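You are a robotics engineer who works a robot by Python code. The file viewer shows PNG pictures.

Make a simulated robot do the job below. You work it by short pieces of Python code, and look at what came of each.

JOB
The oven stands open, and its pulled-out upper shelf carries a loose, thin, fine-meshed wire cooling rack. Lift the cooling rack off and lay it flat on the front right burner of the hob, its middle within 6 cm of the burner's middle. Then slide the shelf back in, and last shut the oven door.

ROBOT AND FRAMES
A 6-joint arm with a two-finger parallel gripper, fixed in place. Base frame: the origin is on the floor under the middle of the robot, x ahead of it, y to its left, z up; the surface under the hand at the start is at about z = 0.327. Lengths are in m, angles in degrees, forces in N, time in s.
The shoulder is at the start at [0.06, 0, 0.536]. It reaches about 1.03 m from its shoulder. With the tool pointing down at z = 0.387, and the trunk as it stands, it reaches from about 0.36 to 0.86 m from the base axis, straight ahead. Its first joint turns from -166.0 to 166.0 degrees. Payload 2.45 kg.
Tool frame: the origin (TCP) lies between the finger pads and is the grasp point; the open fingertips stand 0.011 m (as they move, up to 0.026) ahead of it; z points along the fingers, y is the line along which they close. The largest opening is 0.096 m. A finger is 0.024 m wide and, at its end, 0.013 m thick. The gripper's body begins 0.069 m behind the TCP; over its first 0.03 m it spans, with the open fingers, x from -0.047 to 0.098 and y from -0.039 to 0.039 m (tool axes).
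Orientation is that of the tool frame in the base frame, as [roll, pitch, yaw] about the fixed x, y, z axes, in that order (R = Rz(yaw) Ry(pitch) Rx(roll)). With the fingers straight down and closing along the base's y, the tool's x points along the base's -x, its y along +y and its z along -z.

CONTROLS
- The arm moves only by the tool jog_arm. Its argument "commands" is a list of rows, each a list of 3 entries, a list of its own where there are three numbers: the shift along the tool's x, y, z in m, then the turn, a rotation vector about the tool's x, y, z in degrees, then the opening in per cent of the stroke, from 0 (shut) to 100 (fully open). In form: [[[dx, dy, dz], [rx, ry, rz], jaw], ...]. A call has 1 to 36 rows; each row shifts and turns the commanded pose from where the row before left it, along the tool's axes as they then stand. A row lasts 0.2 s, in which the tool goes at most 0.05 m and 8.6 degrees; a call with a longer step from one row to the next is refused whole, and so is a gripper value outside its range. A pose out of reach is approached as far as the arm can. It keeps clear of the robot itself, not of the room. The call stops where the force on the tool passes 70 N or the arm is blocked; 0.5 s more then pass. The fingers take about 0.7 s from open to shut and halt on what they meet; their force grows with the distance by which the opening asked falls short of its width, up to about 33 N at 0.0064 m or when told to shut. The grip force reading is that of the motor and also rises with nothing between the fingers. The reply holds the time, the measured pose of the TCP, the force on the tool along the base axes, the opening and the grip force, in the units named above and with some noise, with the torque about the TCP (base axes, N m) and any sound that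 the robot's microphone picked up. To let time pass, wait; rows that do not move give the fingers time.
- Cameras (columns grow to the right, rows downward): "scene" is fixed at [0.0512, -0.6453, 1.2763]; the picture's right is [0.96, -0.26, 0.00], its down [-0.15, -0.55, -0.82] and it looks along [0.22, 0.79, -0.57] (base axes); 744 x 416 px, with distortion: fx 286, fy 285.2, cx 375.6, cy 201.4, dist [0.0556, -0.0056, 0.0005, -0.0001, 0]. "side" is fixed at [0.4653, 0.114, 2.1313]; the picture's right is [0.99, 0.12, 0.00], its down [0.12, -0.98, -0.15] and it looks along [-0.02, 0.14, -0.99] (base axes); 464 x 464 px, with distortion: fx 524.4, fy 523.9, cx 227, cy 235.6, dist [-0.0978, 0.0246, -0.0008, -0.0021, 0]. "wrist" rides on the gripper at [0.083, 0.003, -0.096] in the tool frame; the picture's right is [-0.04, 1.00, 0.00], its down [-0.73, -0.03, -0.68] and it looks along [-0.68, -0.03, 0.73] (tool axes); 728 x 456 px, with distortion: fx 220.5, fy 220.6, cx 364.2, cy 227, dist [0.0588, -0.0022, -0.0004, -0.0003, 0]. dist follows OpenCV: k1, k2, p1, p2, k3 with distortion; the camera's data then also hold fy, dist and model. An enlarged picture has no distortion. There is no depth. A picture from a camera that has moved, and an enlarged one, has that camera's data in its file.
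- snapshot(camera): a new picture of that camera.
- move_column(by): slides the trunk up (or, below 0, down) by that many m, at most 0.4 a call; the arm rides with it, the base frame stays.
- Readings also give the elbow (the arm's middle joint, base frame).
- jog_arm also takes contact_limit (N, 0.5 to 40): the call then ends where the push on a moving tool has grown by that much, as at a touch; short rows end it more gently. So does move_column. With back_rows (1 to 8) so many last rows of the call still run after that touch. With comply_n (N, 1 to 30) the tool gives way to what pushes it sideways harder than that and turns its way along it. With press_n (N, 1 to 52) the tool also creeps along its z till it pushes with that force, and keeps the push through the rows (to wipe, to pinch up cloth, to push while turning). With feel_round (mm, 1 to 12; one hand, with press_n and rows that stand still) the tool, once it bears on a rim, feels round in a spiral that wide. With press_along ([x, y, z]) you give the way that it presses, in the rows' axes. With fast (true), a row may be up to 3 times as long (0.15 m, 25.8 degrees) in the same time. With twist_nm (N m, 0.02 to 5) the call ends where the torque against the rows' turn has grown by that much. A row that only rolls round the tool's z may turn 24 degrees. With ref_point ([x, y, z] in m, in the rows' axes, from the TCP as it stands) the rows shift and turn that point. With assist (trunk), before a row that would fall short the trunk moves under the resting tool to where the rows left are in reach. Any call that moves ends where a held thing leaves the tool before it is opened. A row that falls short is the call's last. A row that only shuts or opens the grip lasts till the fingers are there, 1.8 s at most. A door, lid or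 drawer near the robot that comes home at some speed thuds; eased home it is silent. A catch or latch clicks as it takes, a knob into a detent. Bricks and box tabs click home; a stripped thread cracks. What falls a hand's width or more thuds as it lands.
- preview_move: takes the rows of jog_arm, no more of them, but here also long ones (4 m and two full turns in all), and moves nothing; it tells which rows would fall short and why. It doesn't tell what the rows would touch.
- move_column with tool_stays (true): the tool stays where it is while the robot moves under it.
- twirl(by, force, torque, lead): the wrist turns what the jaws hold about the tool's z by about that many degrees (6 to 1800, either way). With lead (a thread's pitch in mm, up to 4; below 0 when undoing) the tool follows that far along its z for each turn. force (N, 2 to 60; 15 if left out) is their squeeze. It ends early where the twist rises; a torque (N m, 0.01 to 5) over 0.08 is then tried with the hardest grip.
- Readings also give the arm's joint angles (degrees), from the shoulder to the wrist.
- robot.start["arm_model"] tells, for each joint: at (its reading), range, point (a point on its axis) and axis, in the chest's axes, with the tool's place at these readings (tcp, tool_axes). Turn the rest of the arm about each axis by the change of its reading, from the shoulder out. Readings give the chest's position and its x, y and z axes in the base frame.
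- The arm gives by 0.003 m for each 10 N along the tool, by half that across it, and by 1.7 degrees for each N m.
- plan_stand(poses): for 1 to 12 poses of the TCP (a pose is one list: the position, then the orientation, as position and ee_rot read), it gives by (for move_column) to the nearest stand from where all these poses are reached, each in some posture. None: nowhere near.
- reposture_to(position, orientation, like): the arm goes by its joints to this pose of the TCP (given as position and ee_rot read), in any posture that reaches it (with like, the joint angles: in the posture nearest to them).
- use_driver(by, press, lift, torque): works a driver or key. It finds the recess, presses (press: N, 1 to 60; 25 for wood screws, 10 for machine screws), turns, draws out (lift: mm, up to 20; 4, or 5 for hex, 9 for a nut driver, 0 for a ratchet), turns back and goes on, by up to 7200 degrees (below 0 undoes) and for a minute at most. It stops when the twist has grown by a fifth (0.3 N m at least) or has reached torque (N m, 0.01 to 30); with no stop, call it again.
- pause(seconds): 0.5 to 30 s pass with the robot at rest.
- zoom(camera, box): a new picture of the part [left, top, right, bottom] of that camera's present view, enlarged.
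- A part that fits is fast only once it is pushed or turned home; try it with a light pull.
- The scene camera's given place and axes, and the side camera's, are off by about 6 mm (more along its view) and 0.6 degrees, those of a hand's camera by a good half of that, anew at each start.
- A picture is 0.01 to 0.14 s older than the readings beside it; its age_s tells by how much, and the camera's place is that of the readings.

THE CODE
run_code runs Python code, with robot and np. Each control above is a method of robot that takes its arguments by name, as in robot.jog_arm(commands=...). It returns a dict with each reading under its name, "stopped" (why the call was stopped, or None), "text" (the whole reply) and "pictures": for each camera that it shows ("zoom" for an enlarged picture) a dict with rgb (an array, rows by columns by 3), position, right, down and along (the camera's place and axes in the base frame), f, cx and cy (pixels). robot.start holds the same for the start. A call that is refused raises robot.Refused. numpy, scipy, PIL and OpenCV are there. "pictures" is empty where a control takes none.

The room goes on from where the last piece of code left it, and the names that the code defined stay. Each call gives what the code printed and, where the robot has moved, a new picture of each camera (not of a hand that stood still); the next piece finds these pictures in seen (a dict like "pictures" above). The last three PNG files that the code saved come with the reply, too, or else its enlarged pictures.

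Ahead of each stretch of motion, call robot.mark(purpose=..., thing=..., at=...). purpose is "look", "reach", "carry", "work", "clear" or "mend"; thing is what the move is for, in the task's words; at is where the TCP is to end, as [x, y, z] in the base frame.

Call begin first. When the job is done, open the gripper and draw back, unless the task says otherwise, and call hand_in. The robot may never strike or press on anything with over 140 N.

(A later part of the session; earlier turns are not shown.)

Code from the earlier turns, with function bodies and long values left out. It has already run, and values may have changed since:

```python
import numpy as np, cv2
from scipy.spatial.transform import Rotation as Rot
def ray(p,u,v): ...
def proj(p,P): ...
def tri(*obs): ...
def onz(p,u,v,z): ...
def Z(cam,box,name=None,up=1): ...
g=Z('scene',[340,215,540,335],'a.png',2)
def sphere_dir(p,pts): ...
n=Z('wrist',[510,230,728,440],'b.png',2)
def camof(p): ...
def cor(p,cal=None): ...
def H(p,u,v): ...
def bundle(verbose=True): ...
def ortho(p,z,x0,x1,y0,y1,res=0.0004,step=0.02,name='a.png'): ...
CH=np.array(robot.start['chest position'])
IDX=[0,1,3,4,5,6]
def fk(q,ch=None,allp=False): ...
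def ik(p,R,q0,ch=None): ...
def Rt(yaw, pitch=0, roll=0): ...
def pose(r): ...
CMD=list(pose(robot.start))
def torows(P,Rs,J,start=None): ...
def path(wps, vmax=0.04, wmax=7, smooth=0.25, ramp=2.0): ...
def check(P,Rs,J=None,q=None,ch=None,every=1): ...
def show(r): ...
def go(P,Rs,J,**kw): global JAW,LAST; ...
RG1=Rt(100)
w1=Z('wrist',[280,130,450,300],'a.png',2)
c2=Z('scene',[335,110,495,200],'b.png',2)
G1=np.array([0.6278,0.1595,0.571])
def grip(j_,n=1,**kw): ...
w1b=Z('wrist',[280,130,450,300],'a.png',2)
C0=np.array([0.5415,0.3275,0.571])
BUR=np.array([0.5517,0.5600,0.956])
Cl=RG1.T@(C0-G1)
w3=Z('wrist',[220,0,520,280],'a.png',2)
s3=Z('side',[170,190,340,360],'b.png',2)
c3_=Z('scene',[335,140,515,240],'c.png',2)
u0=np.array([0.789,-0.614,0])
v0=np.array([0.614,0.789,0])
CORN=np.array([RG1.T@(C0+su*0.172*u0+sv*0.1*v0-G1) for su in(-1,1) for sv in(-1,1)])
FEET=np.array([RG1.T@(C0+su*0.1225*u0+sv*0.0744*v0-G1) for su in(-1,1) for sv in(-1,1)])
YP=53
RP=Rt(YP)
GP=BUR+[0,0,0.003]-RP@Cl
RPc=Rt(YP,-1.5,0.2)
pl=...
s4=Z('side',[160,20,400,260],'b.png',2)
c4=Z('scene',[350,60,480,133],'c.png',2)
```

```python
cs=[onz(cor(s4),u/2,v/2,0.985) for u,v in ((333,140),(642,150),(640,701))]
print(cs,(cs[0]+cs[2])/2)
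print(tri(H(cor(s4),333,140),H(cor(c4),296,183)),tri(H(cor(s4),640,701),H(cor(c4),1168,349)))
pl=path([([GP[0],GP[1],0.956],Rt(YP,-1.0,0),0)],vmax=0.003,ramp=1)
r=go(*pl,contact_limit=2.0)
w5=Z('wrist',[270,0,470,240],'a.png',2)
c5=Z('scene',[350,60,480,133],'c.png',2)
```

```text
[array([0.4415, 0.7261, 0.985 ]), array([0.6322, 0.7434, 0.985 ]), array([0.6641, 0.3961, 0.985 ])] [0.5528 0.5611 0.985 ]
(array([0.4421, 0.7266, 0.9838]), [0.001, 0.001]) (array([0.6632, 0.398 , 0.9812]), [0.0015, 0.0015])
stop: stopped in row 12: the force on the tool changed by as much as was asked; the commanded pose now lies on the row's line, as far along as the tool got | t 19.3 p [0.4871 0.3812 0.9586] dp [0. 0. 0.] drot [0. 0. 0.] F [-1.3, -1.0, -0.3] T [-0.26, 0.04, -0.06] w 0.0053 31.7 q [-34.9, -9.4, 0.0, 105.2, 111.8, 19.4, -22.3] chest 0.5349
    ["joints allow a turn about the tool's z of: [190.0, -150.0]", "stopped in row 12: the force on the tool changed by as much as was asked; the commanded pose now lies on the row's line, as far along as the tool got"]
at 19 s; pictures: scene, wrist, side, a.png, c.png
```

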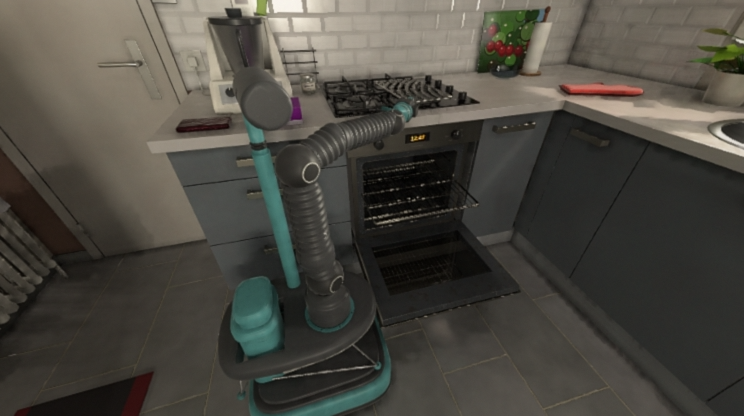

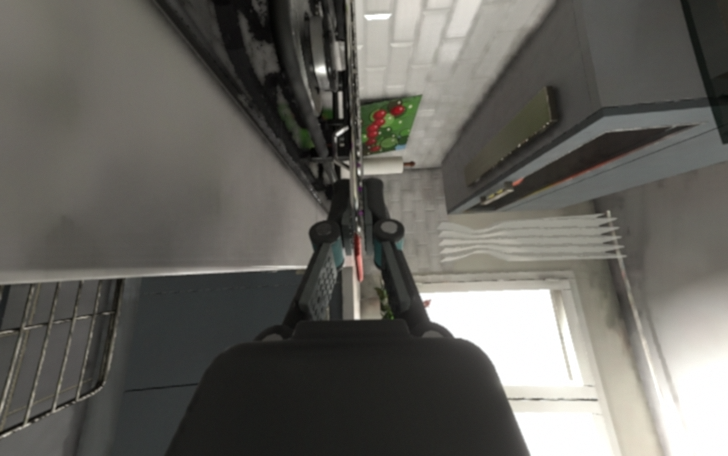

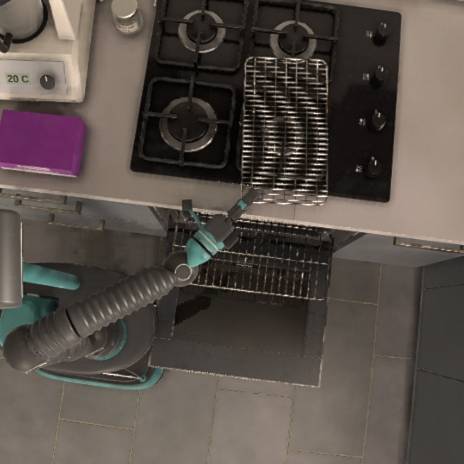

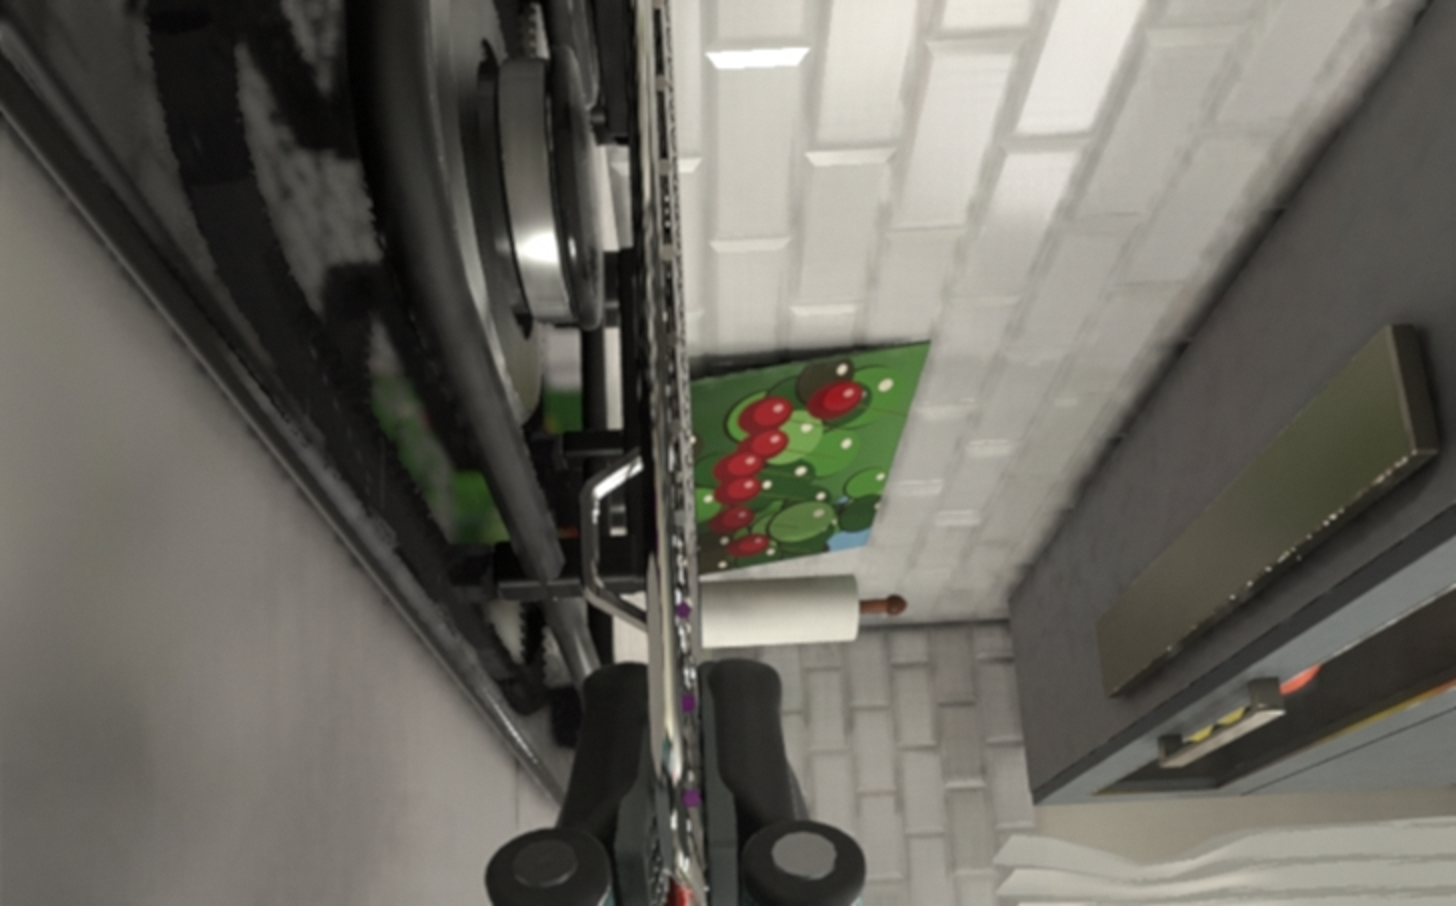

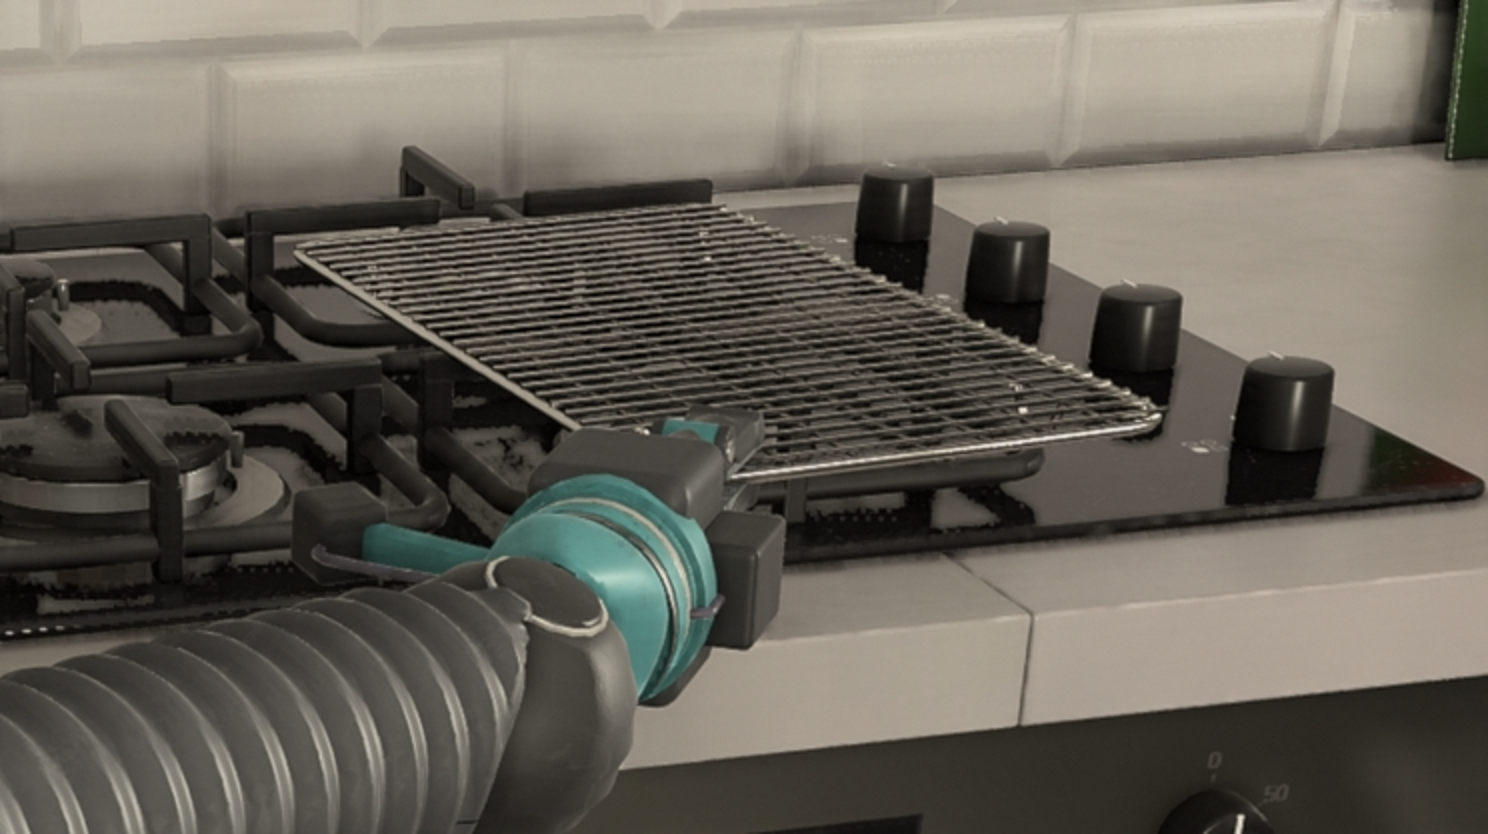

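```python
CMD[:]=[np.array([GP[0],GP[1],0.9590]),Rt(YP,-1.0,0)]
robot.mark(purpose='clear',thing='cooling rack',at=[0.48,0.28,0.958])
r=grip(22)
JAW=22
SH=np.array([0.523,0.152,0.5502])
pl=path([([0.48,0.28,0.958],Rt(60),22),([0.52,0.135,0.61],Rt(88),0),(SH,Rt(90),0)],vmax=0.038,ramp=2)
check(*pl,every=1)
pv=robot.preview_move(commands=torows(*pl))['text'];print(pv)
c6=Z('scene',[350,60,480,133],'c.png',2)
w6=Z('wrist',[270,0,470,270],'a.png',2)
```

```text
stop: None | t 20.0 p [0.488  0.3815 0.9605] dp [ 0.0003 -0.0008  0.0015] drot [ 0.08 -0.06 -0.2 ] F [0.8, 0.4, -0.6] T [-0.01, 0.0, 0.0] w 0.0208 0.0 q [-34.8, -9.3, 0.0, 104.8, 109.4, 19.2, -20.1] chest 0.5348
    ['mean force: [0.1, -0.21, 0.31]', "joints allow a turn about the tool's z of: [190.0, -150.0]"]
0 [0.487 0.373 0.959] [-33. -10. 105. 107.  21. -18.] dq 3.0 el [ 0.03 -0.02  0.95] wr [0.36 0.2  0.96]  
1 [0.485 0.347 0.959] [-29. -12. 107. 102.  27. -13.] dq 6.0 el [ 0.02 -0.02  0.95] wr [0.36 0.16 0.96]  
2 [0.482 0.311 0.958] [-22. -14. 108.  97.  36.  -9.] dq 9.0 el [ 0.01 -0.02  0.95] wr [0.36 0.12 0.96]  
3 [0.482 0.282 0.947] [-16. -14. 110.  96.  45.  -9.] dq 9.0 el [ 0.   -0.02  0.95] wr [0.37 0.09 0.95]  
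4 [0.484 0.264 0.919] [-12. -13. 113.  98.  52. -13.] dq 7.0 el [ 0.01 -0.01  0.95] wr [0.38 0.07 0.92]  
5 [0.488 0.25  0.886] [ -8. -11. 117. 100.  59. -18.] dq 7.0 el [ 0.02 -0.01  0.95] wr [0.4  0.05 0.89]  
6 [0.492 0.236 0.852] [ -5.  -8. 119. 100.  66. -23.] dq 6.0 el [ 0.04 -0.    0.95] wr [0.41 0.03 0.85]  
7 [0.496 0.222 0.819] [ -2.  -5. 122.  99.  72. -28.] dq 6.0 el [0.06 0.   0.95] wr [0.42 0.01 0.82]  
8 [0.5   0.208 0.786] [  1.  -2. 123.  98.  77. -32.] dq 5.0 el [ 0.09 -0.    0.95] wr [ 0.44 -0.    0.79]  
9 [0.504 0.194 0.753] [  3.   3. 124.  96.  82. -37.] dq 5.0 el [ 0.12 -0.    0.95] wr [ 0.45 -0.02  0.75]  
10 [0.507 0.18  0.719] [  5.   7. 124.  94.  86. -41.] dq 5.0 el [ 0.15 -0.01  0.94] wr [ 0.47 -0.04  0.72]  
11 [0.511 0.166 0.686] [  7.  12. 124.  91.  89. -46.] dq 5.0 el [ 0.19 -0.02  0.93] wr [ 0.48 -0.05  0.69]  
12 [0.515 0.153 0.652] [  9.  17. 123.  87.  92. -50.] dq 5.0 el [ 0.22 -0.02  0.92] wr [ 0.49 -0.07  0.65]  
13 [0.519 0.142 0.618] [ 10.  22. 122.  84.  94. -54.] dq 5.0 el [ 0.25 -0.03  0.9 ] wr [ 0.51 -0.08  0.62]  
14 [0.521 0.143 0.584] [ 10.  27. 121.  83.  95. -58.] dq 5.0 el [ 0.28 -0.04  0.89] wr [ 0.52 -0.08  0.58]  
15 [0.523 0.15  0.559] [  9.  30. 121.  82.  94. -61.] dq 3.0 el [ 0.3  -0.04  0.87] wr [ 0.52 -0.07  0.56]  
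16 [0.523 0.152 0.55 ] [  9.  31. 120.  82.  94. -62.] dq 1.0 el [ 0.31 -0.04  0.87] wr [ 0.52 -0.07  0.55]  
every row is in reach
at 20 s; pictures: scene, wrist, side, c.png, a.png
```

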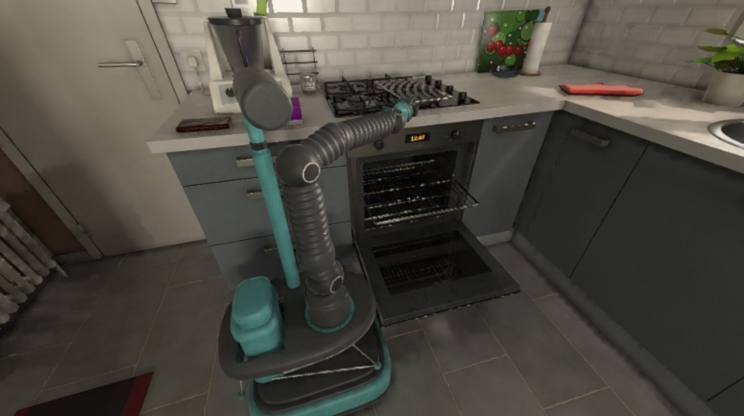

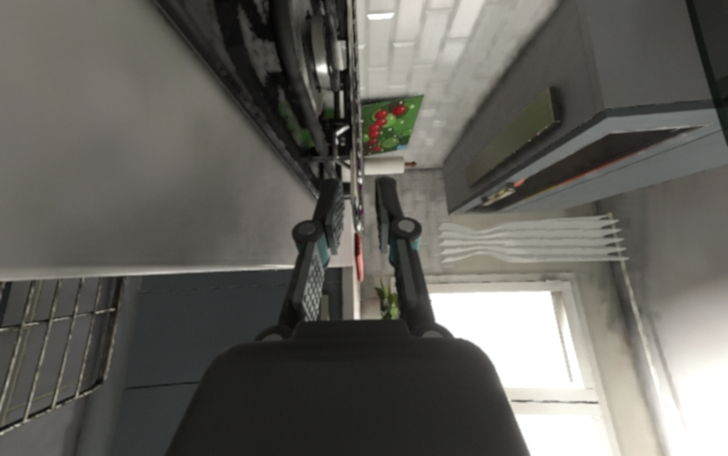

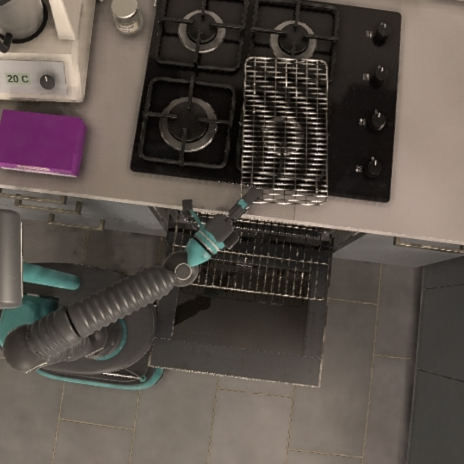

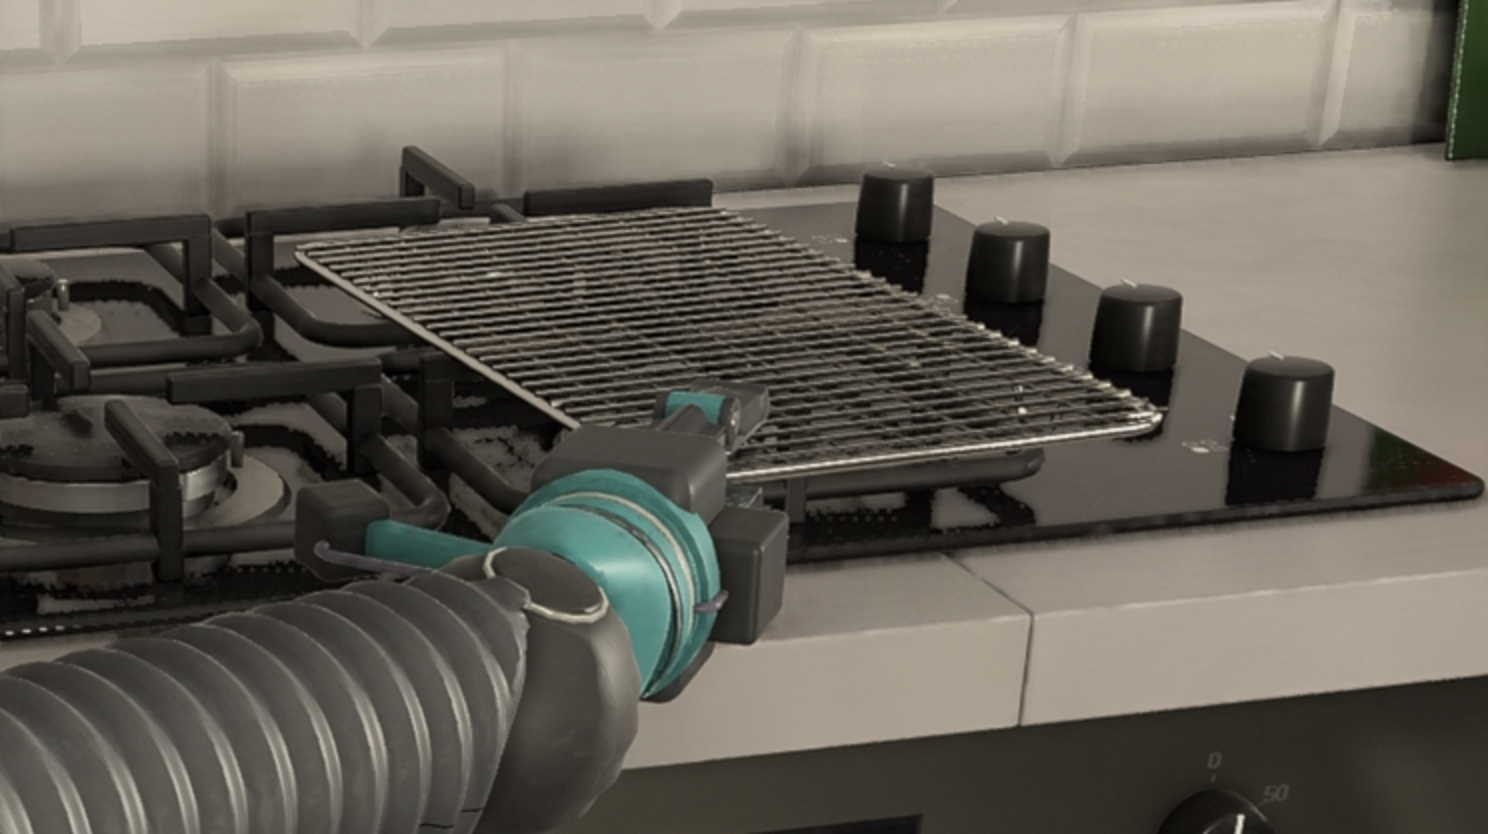

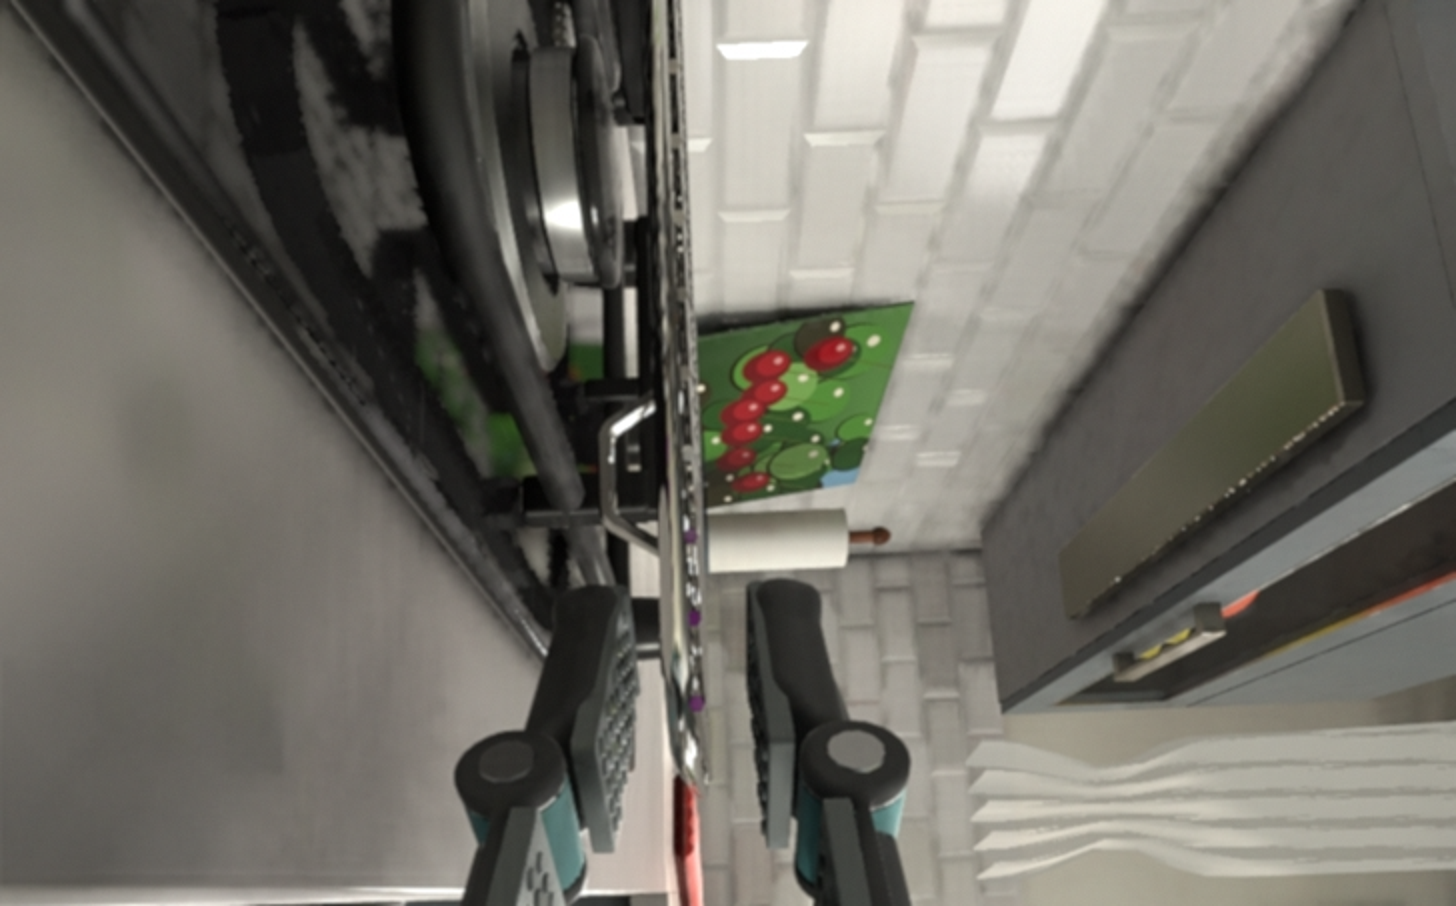

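```python
r=go(*path([([0.48,0.285,0.958],Rt(60),22)],vmax=0.036,ramp=1.3))
robot.mark(purpose='reach',thing='upper shelf',at=SH.tolist())
r=go(*path([([0.52,0.137,0.615],Rt(88),0),(SH,Rt(90),0)],vmax=0.04,ramp=2))
w7=Z('wrist',[220,60,520,300],'a.png',2)
s7=Z('side',[160,20,400,260],'b.png',2)
c7=Z('scene',[365,285,465,341],'c.png',2)
```

```text
stop: None | t 21.4 p [0.4802 0.2829 0.9579] dp [ 0.0002 -0.0021 -0.0001] drot [ 0.  -0.   0.3] F [0.2, -0.3, -0.7] T [-0.04, -0.02, -0.03] w 0.0208 0.0 q [-16.4, -14.2, 0.0, 108.8, 94.8, 44.0, -6.6] chest 0.5349
    ["joints allow a turn about the tool's z of: [180.0, -160.0]"]
stop: None | t 24.6 p [0.5237 0.1519 0.551 ] dp [ 0.0007 -0.0001  0.0008] drot [ 0.3 -0.2  0.2] F [0.5, -0.7, -0.1] T [0.01, 0.04, -0.02] w 0.0 26.7 q [8.6, 31.7, 0.0, 120.2, 82.3, 94.3, -62.3] chest 0.5349
    ["joints allow a turn about the tool's z of: [230.0, -110.0]"]
at 25 s; pictures: scene, wrist, side, a.png, b.png, c.png
```

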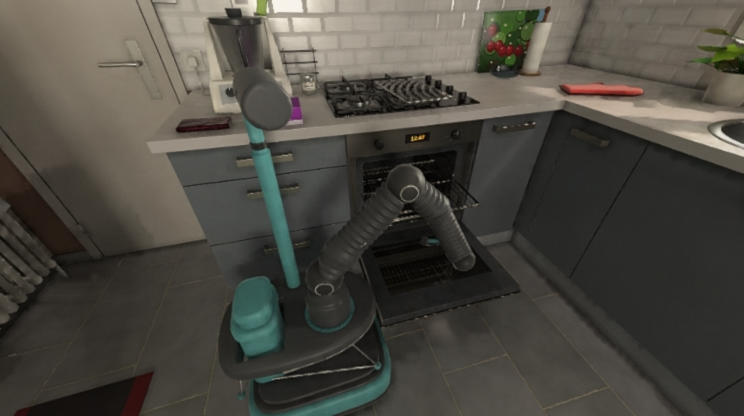

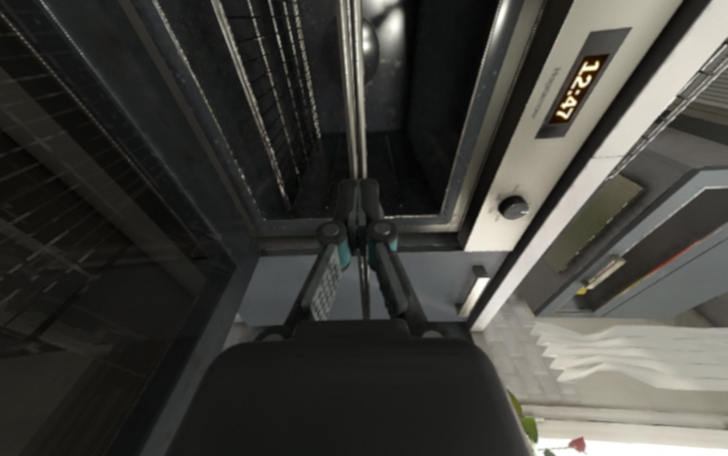

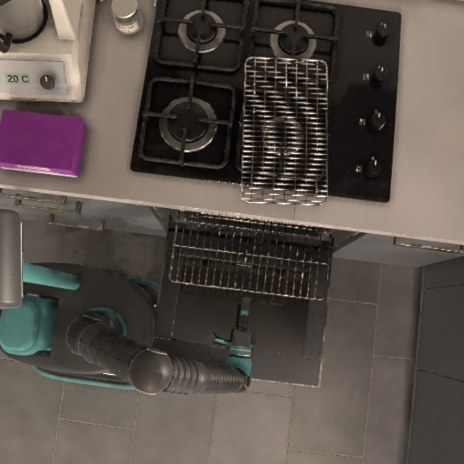

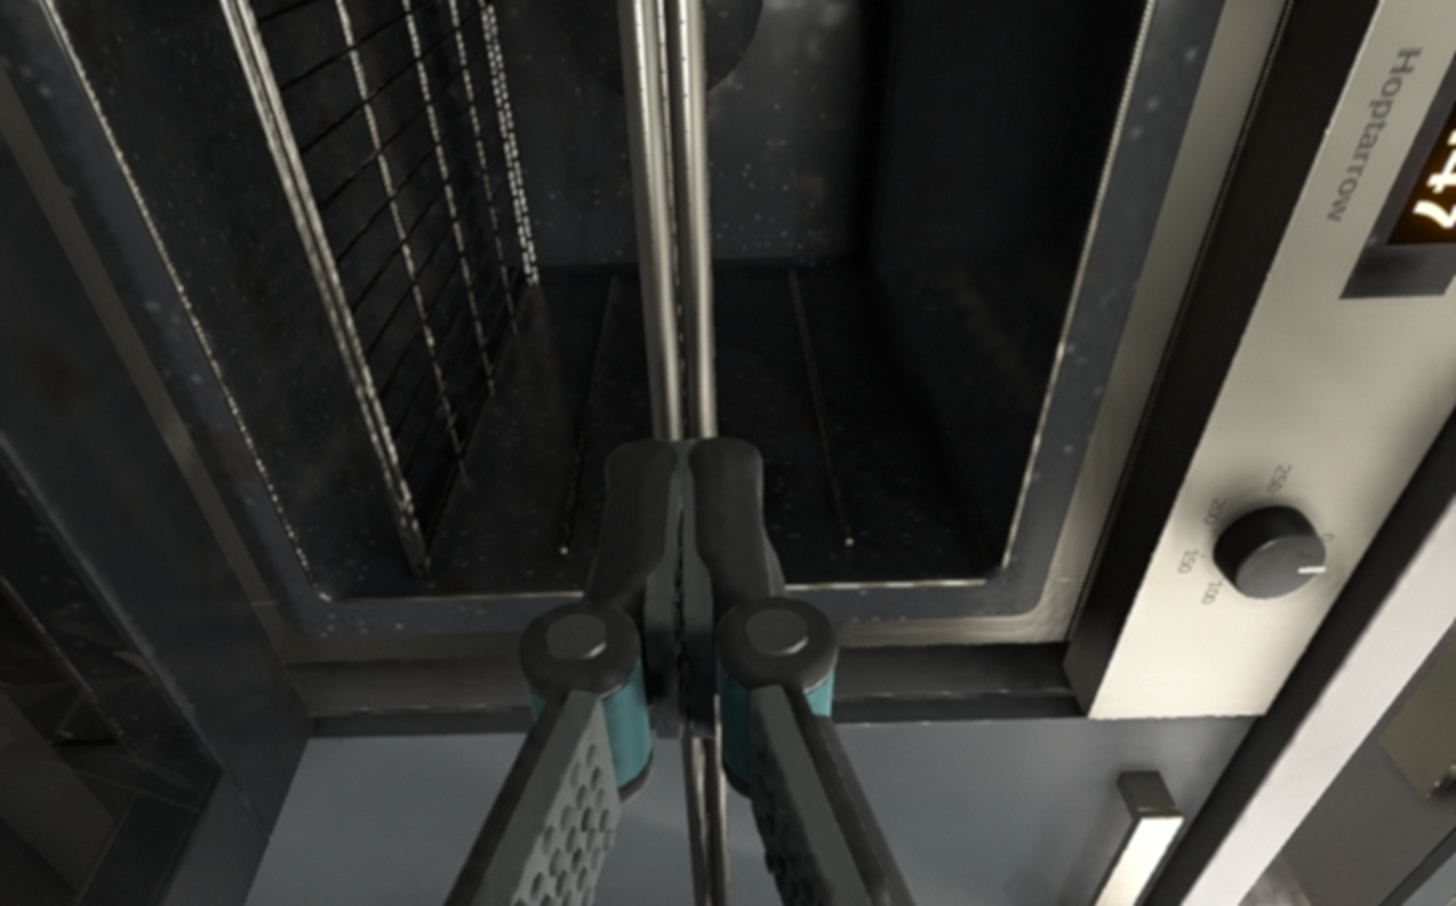

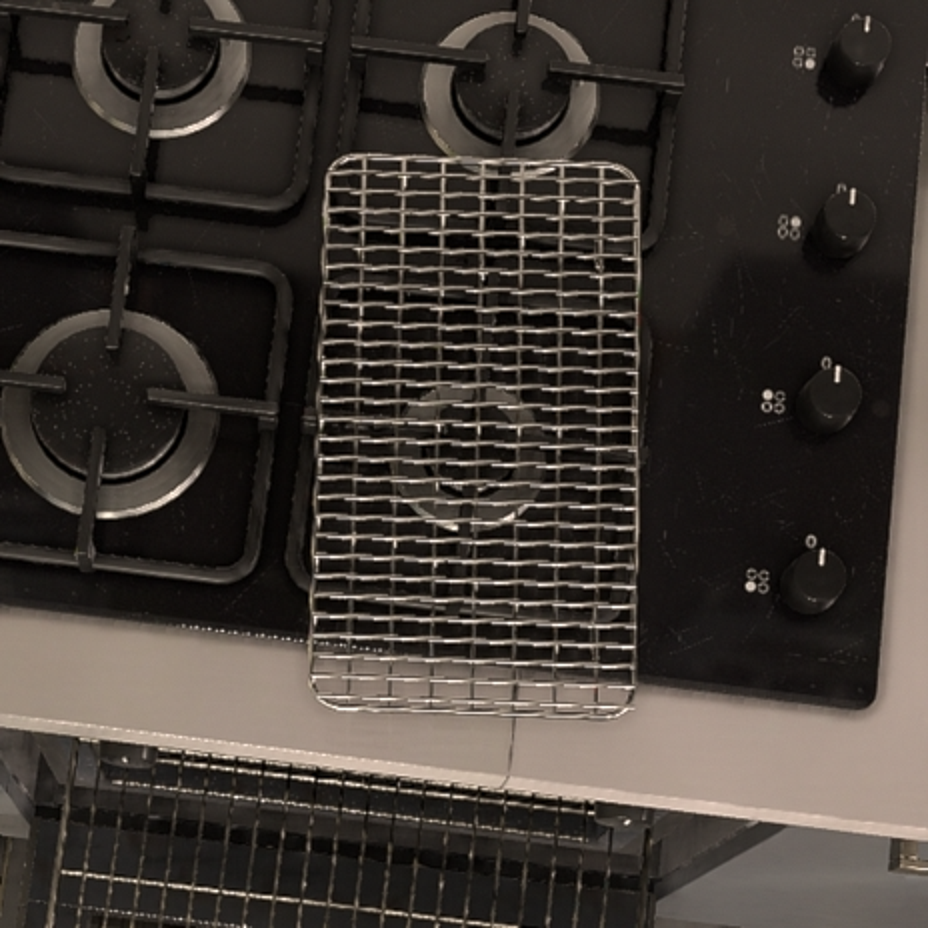

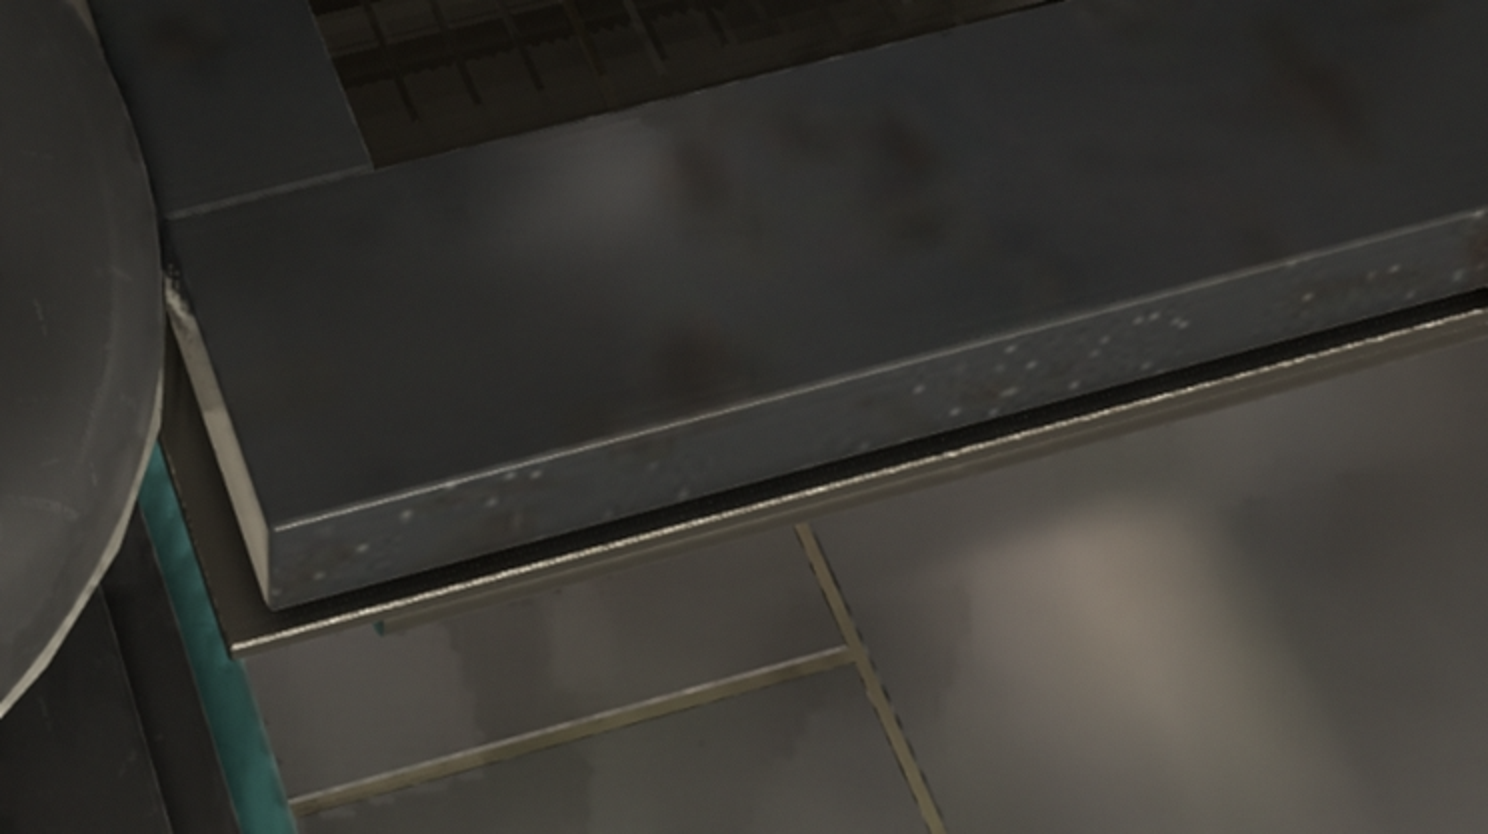

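```python
cs=np.array([onz(cor(s7),u/2,v/2,0.959) for u,v in ((333,160),(632,170),(630,712),(316,703))]);print('rack mid',cs.mean(0),BUR)
def T2(*o): return tri(*[H(cor(p),u,v) for p,u,v in o])
print('lower shelf FR',T2((w7,420,577),(w1,256,298),(w1b,214,378),(w3,293,641)))
print('rail end',T2((w7,849,541),(w1b,893,329),(n,922,34),(c2,1078,481)))
print('cavity corner low',T2((w7,325,597),(w1,95,315),(w3,181,656)))
print('frame seam',T2((w1,1219,291),(w1b,1270,373),(w3,949,636),(w7,1071,578)))
print('door inner back R',T2((w7,313,722),(w1,72,508),(g,893,31)))
for z in (0.27,0.26,0.25,0.24,0.23):
    A=onz(cor(c7),378/2,636/2,z);B=onz(cor(g),1180/2,573/2,z);print(z,A,B,(A+B)/2)
print(onz(cor(c7),231/2,648/2,0.2974),onz(cor(g),1303/2,531/2,0.2974))
```

```text
rack mid [0.5526 0.5604 0.959 ] [0.5517 0.56   0.956 ]
lower shelf FR (array([0.749 , 0.439 , 0.3821]), [0.0024, 0.0005, 0.0012, 0.0011])
rail end (array([0.7438, 0.4514, 0.6299]), [0.0008, 0.0008, 0.0012, 0.0011])
cavity corner low (array([0.7446, 0.4165, 0.3316]), [0.0013, 0.002, 0.0008])
frame seam (array([0.7538, 0.4255, 0.7569]), [0.001, 0.0019, 0.0024, 0.005])
door inner back R (array([0.8103, 0.3807, 0.3147]), [0.0012, 0.0014, 0.0025])
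0.27 [ 0.2668 -0.0801  0.27  ] [ 0.7505 -0.0803  0.27  ] [ 0.5086 -0.0802  0.27  ]
0.26 [ 0.269  -0.0744  0.26  ] [ 0.7575 -0.0746  0.26  ] [ 0.5132 -0.0745  0.26  ]
0.25 [ 0.2711 -0.0687  0.25  ] [ 0.7644 -0.0689  0.25  ] [ 0.5177 -0.0688  0.25  ]
0.24 [ 0.2733 -0.063   0.24  ] [ 0.7714 -0.0632  0.24  ] [ 0.5223 -0.0631  0.24  ]
0.23 [ 0.2754 -0.0573  0.23  ] [ 0.7783 -0.0575  0.23  ] [ 0.5269 -0.0574  0.23  ]
[ 0.2254 -0.0887  0.2974] [ 0.8188 -0.0908  0.2974]
at 25 s; pictures: none, as the robot has not moved
```

```python
robot.mark(purpose='work',thing='upper shelf',at=[0.523,0.41,0.5502])
st=[0.005,0.006,0.006,0.009,0.014]+[0.02]*8+[0.016,0.011,0.007]
ys=SH[1]+np.cumsum(st);print(ys[-1])
r=go([np.array([0.523,y,0.5502]) for y in ys],[Rt(90)]*len(ys),[0]*len(ys))
if not r['stopped'] and np.linalg.norm(r['wrist_force'])<30:
    ys=CMD[0][1]+np.cumsum([0.005]*3+[0.003]*8)
    r=go([np.array([0.523,y,0.5502]) for y in ys],[Rt(90)]*len(ys),[0]*len(ys),contact_limit=10)
w8=Z('wrist',[120,60,620,380],'a.png',2)
c8=Z('scene',[335,140,515,250],'c.png',2)
```

```text
0.386
stop: None | t 28.2 p [0.5228 0.3837 0.5494] dp [-0.0002 -0.0023 -0.0008] drot [ 0.1 -0.1  0.1] F [-0.3, -1.4, 0.2] T [-0.01, 0.04, 0.01] w 0.0 27.1 q [-19.4, 33.4, 0.0, 116.2, 106.9, 80.4, -61.1] chest 0.5348
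    ["joints allow a turn about the tool's z of: [230.0, -110.0]"]
stop: stopped in row 8: the force on the tool changed by as much as was asked; the commanded pose now lies on the row's line, as far along as the tool got | t 30.4 p [0.5235 0.4071 0.5512] dp [0. 0. 0.] drot [0. 0. 0.] F [0.6, -3.0, -0.2] T [-0.03, 0.01, -0.08] w 0.0 26.7 q [-21.8, 34.1, 0.0, 114.8, 108.9, 79.0, -60.8] chest 0.5349
    ["joints allow a turn about the tool's z of: [230.0, -110.0]", "stopped in row 8: the force on the tool changed by as much as was asked; the commanded pose now lies on the row's line, as far along as the tool got"]
at 30 s; pictures: scene, wrist, side, a.png, c.png
```

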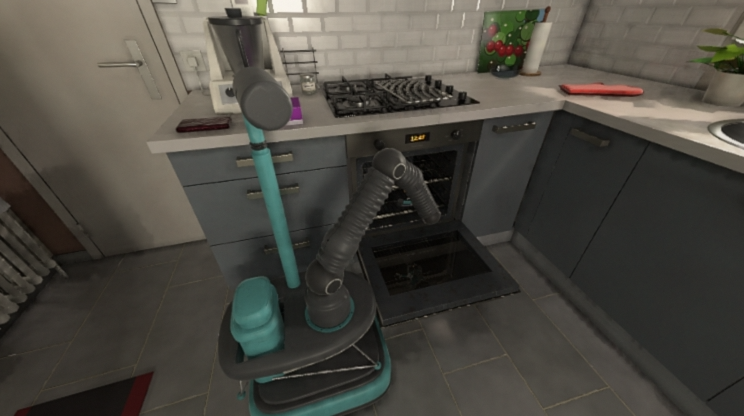

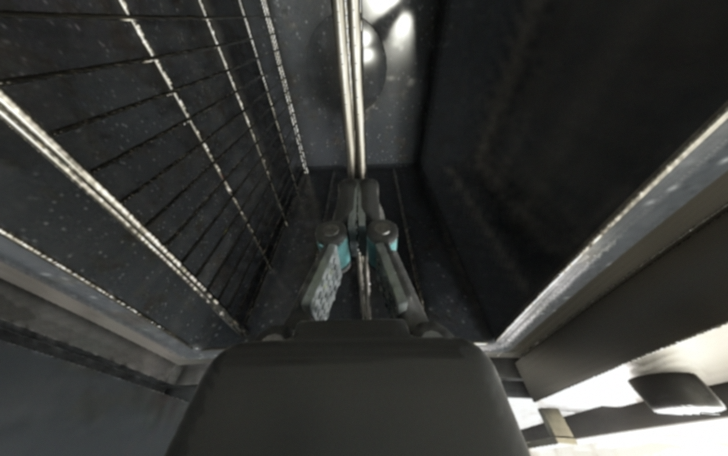

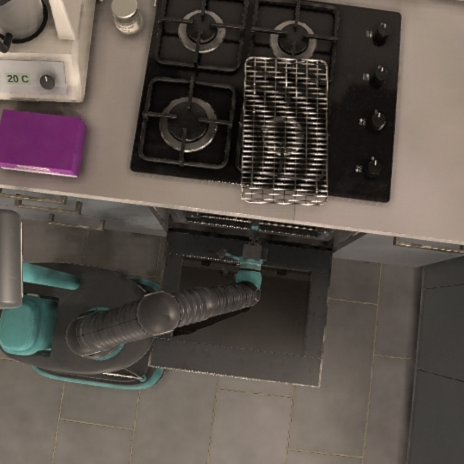

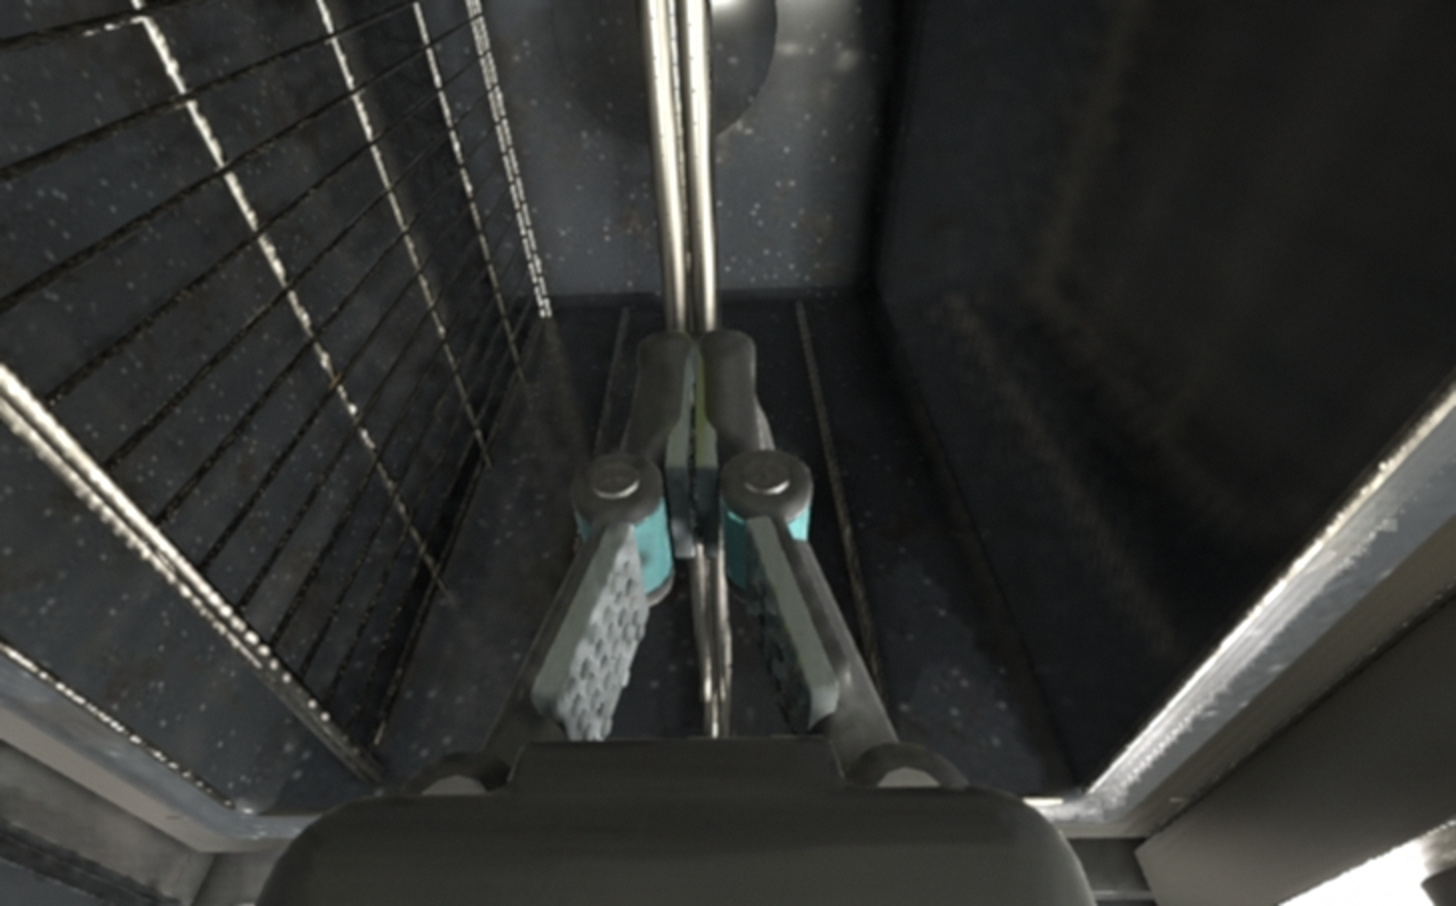

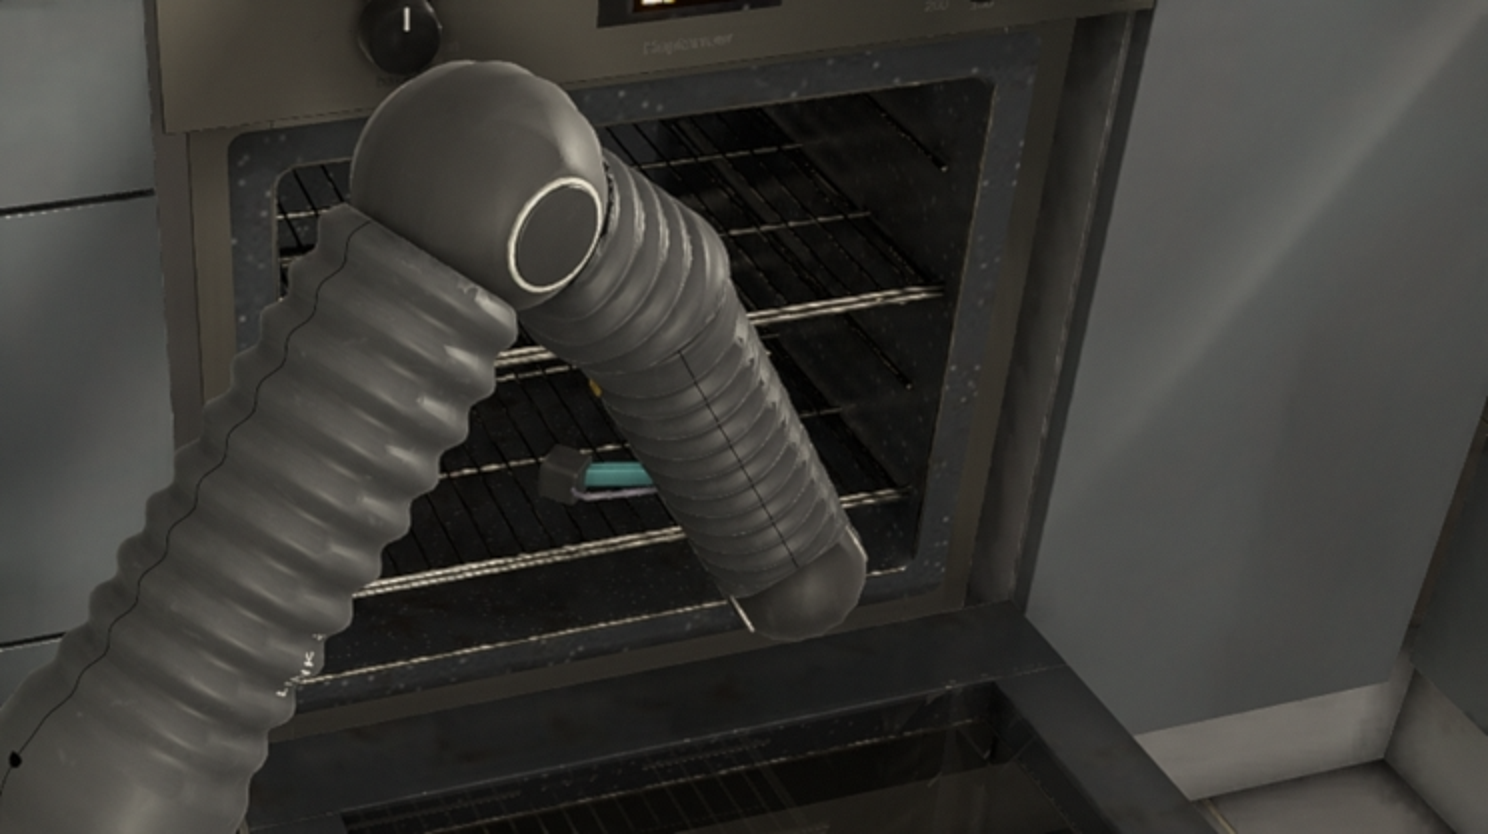

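```python
HG=np.array([0,0.385,0.285])
def doorT(P,th):
    return (np.atleast_2d(P)-HG)@Rot.from_euler('x',-th,degrees=True).as_matrix().T+HG
def clear_door(q,th,ch):
    p,R,ps=fk(q,ch,True)
    segs=[(ps[1],ps[2],0.065),(ps[2],ps[3],0.07),(ps[3],ps[4],0.05)]
    out=[]
    for A,B,rr in segs:
        X=doorT(A+np.linspace(0,1,30)[:,None]*(B-A),-th)
        lo=np.array([0.225,-0.091,0.29]);hi=np.array([0.82,0.385,0.336])
        out.append(np.linalg.norm(np.maximum(0,np.maximum(lo-X,X-hi)),axis=1).min()-rr)
    return np.array(out)
for x in (0.40,0.45,0.523):
  for dz in (0,):
    print('x',x,dz);q=np.array([30,70,0,100,80,95,-80.])
    for th in (0,10,20,30,40,50,60,75,89):
        P=doorT([x,-0.06,0.247],th)[0];R=Rt(90,th*50/89)
        q,er=ik(P,R,q,CH+[0,0,dz]);print('  ',th,P.round(3),q[IDX].round(0),clear_door(q,th,CH+[0,0,dz]).round(3))
c9=Z('scene',[470,280,530,314],'a.png',2)
c10=Z('scene',[372,305,432,339],'b.png',2)
```

```text
x 0.4 0
   0 [ 0.4   -0.06   0.247] [ 40.  71. 110.  50.  89. -91.] [0.174 0.189 0.141]
   10 [ 0.4   -0.06   0.325] [ 40.  57. 119.  50.  87. -87.] [0.125 0.2   0.146]
   20 [ 0.4   -0.046  0.401] [ 38.  43. 125.  51.  86. -81.] [0.084 0.207 0.15 ]
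   30 [ 0.4   -0.019  0.475] [ 34.  28. 130.  52.  86. -72.] [0.067 0.208 0.154]
   40 [0.4   0.02  0.542] [ 29.  15. 132.  54.  85. -61.] [0.079 0.205 0.159]
   50 [0.4   0.07  0.601] [ 20.   3. 132.  56.  83. -48.] [0.107 0.204 0.164]
   60 [0.4   0.13  0.651] [  9.  -5. 129.  57.  79. -33.] [0.158 0.211 0.169]
   75 [0.4   0.233 0.705] [-11.  -9. 120.  52.  68.  -9.] [0.257 0.254 0.175]
   89 [0.4   0.339 0.729] [-30.  -4. 108.  40.  60.  15.] [0.346 0.304 0.181]
x 0.45 0
   0 [ 0.45  -0.06   0.247] [ 36.  72. 103.  54.  93. -86.] [0.17  0.177 0.136]
   10 [ 0.45  -0.06   0.325] [ 36.  58. 112.  54.  90. -82.] [0.121 0.189 0.144]
   20 [ 0.45  -0.046  0.401] [ 34.  45. 119.  54.  88. -76.] [0.079 0.197 0.149]
   30 [ 0.45  -0.019  0.475] [ 31.  32. 123.  55.  87. -68.] [0.06  0.2   0.154]
   40 [0.45  0.02  0.542] [ 25.  19. 125.  57.  86. -58.] [0.071 0.201 0.159]
   50 [0.45  0.07  0.601] [ 18.   9. 125.  58.  83. -46.] [0.097 0.204 0.165]
   60 [0.45  0.13  0.651] [  8.   1. 122.  57.  78. -32.] [0.146 0.209 0.169]
   75 [0.45  0.233 0.705] [-10.  -3. 113.  51.  69.  -9.] [0.241 0.243 0.175]
   89 [0.45  0.339 0.729] [-27.   2. 102.  40.  63.  12.] [0.327 0.29  0.181]
x 0.523 0
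   0 [ 0.523 -0.06   0.247] [ 31.  74.  92.  59.  97. -78.] [0.164 0.158 0.128]
   10 [ 0.523 -0.06   0.325] [ 31.  61. 101.  58.  94. -75.] [0.114 0.171 0.14 ]
   20 [ 0.523 -0.046  0.401] [ 30.  49. 107.  58.  91. -69.] [0.07  0.181 0.146]
   30 [ 0.523 -0.019  0.475] [ 27.  37. 112.  59.  89. -62.] [0.048 0.187 0.152]
   40 [0.523 0.02  0.542] [ 22.  26. 114.  59.  86. -53.] [0.058 0.192 0.158]
   50 [0.523 0.07  0.601] [ 15.  17. 113.  59.  83. -42.] [0.082 0.199 0.165]
   60 [0.523 0.13  0.651] [  7.  10. 110.  57.  78. -30.] [0.129 0.205 0.169]
   75 [0.523 0.233 0.705] [ -8.   7. 102.  51.  71.  -9.] [0.218 0.234 0.175]
   89 [0.523 0.339 0.729] [-23.  11.  91.  40.  66.  10.] [0.299 0.273 0.181]
at 30 s; pictures: a.png, b.png
```

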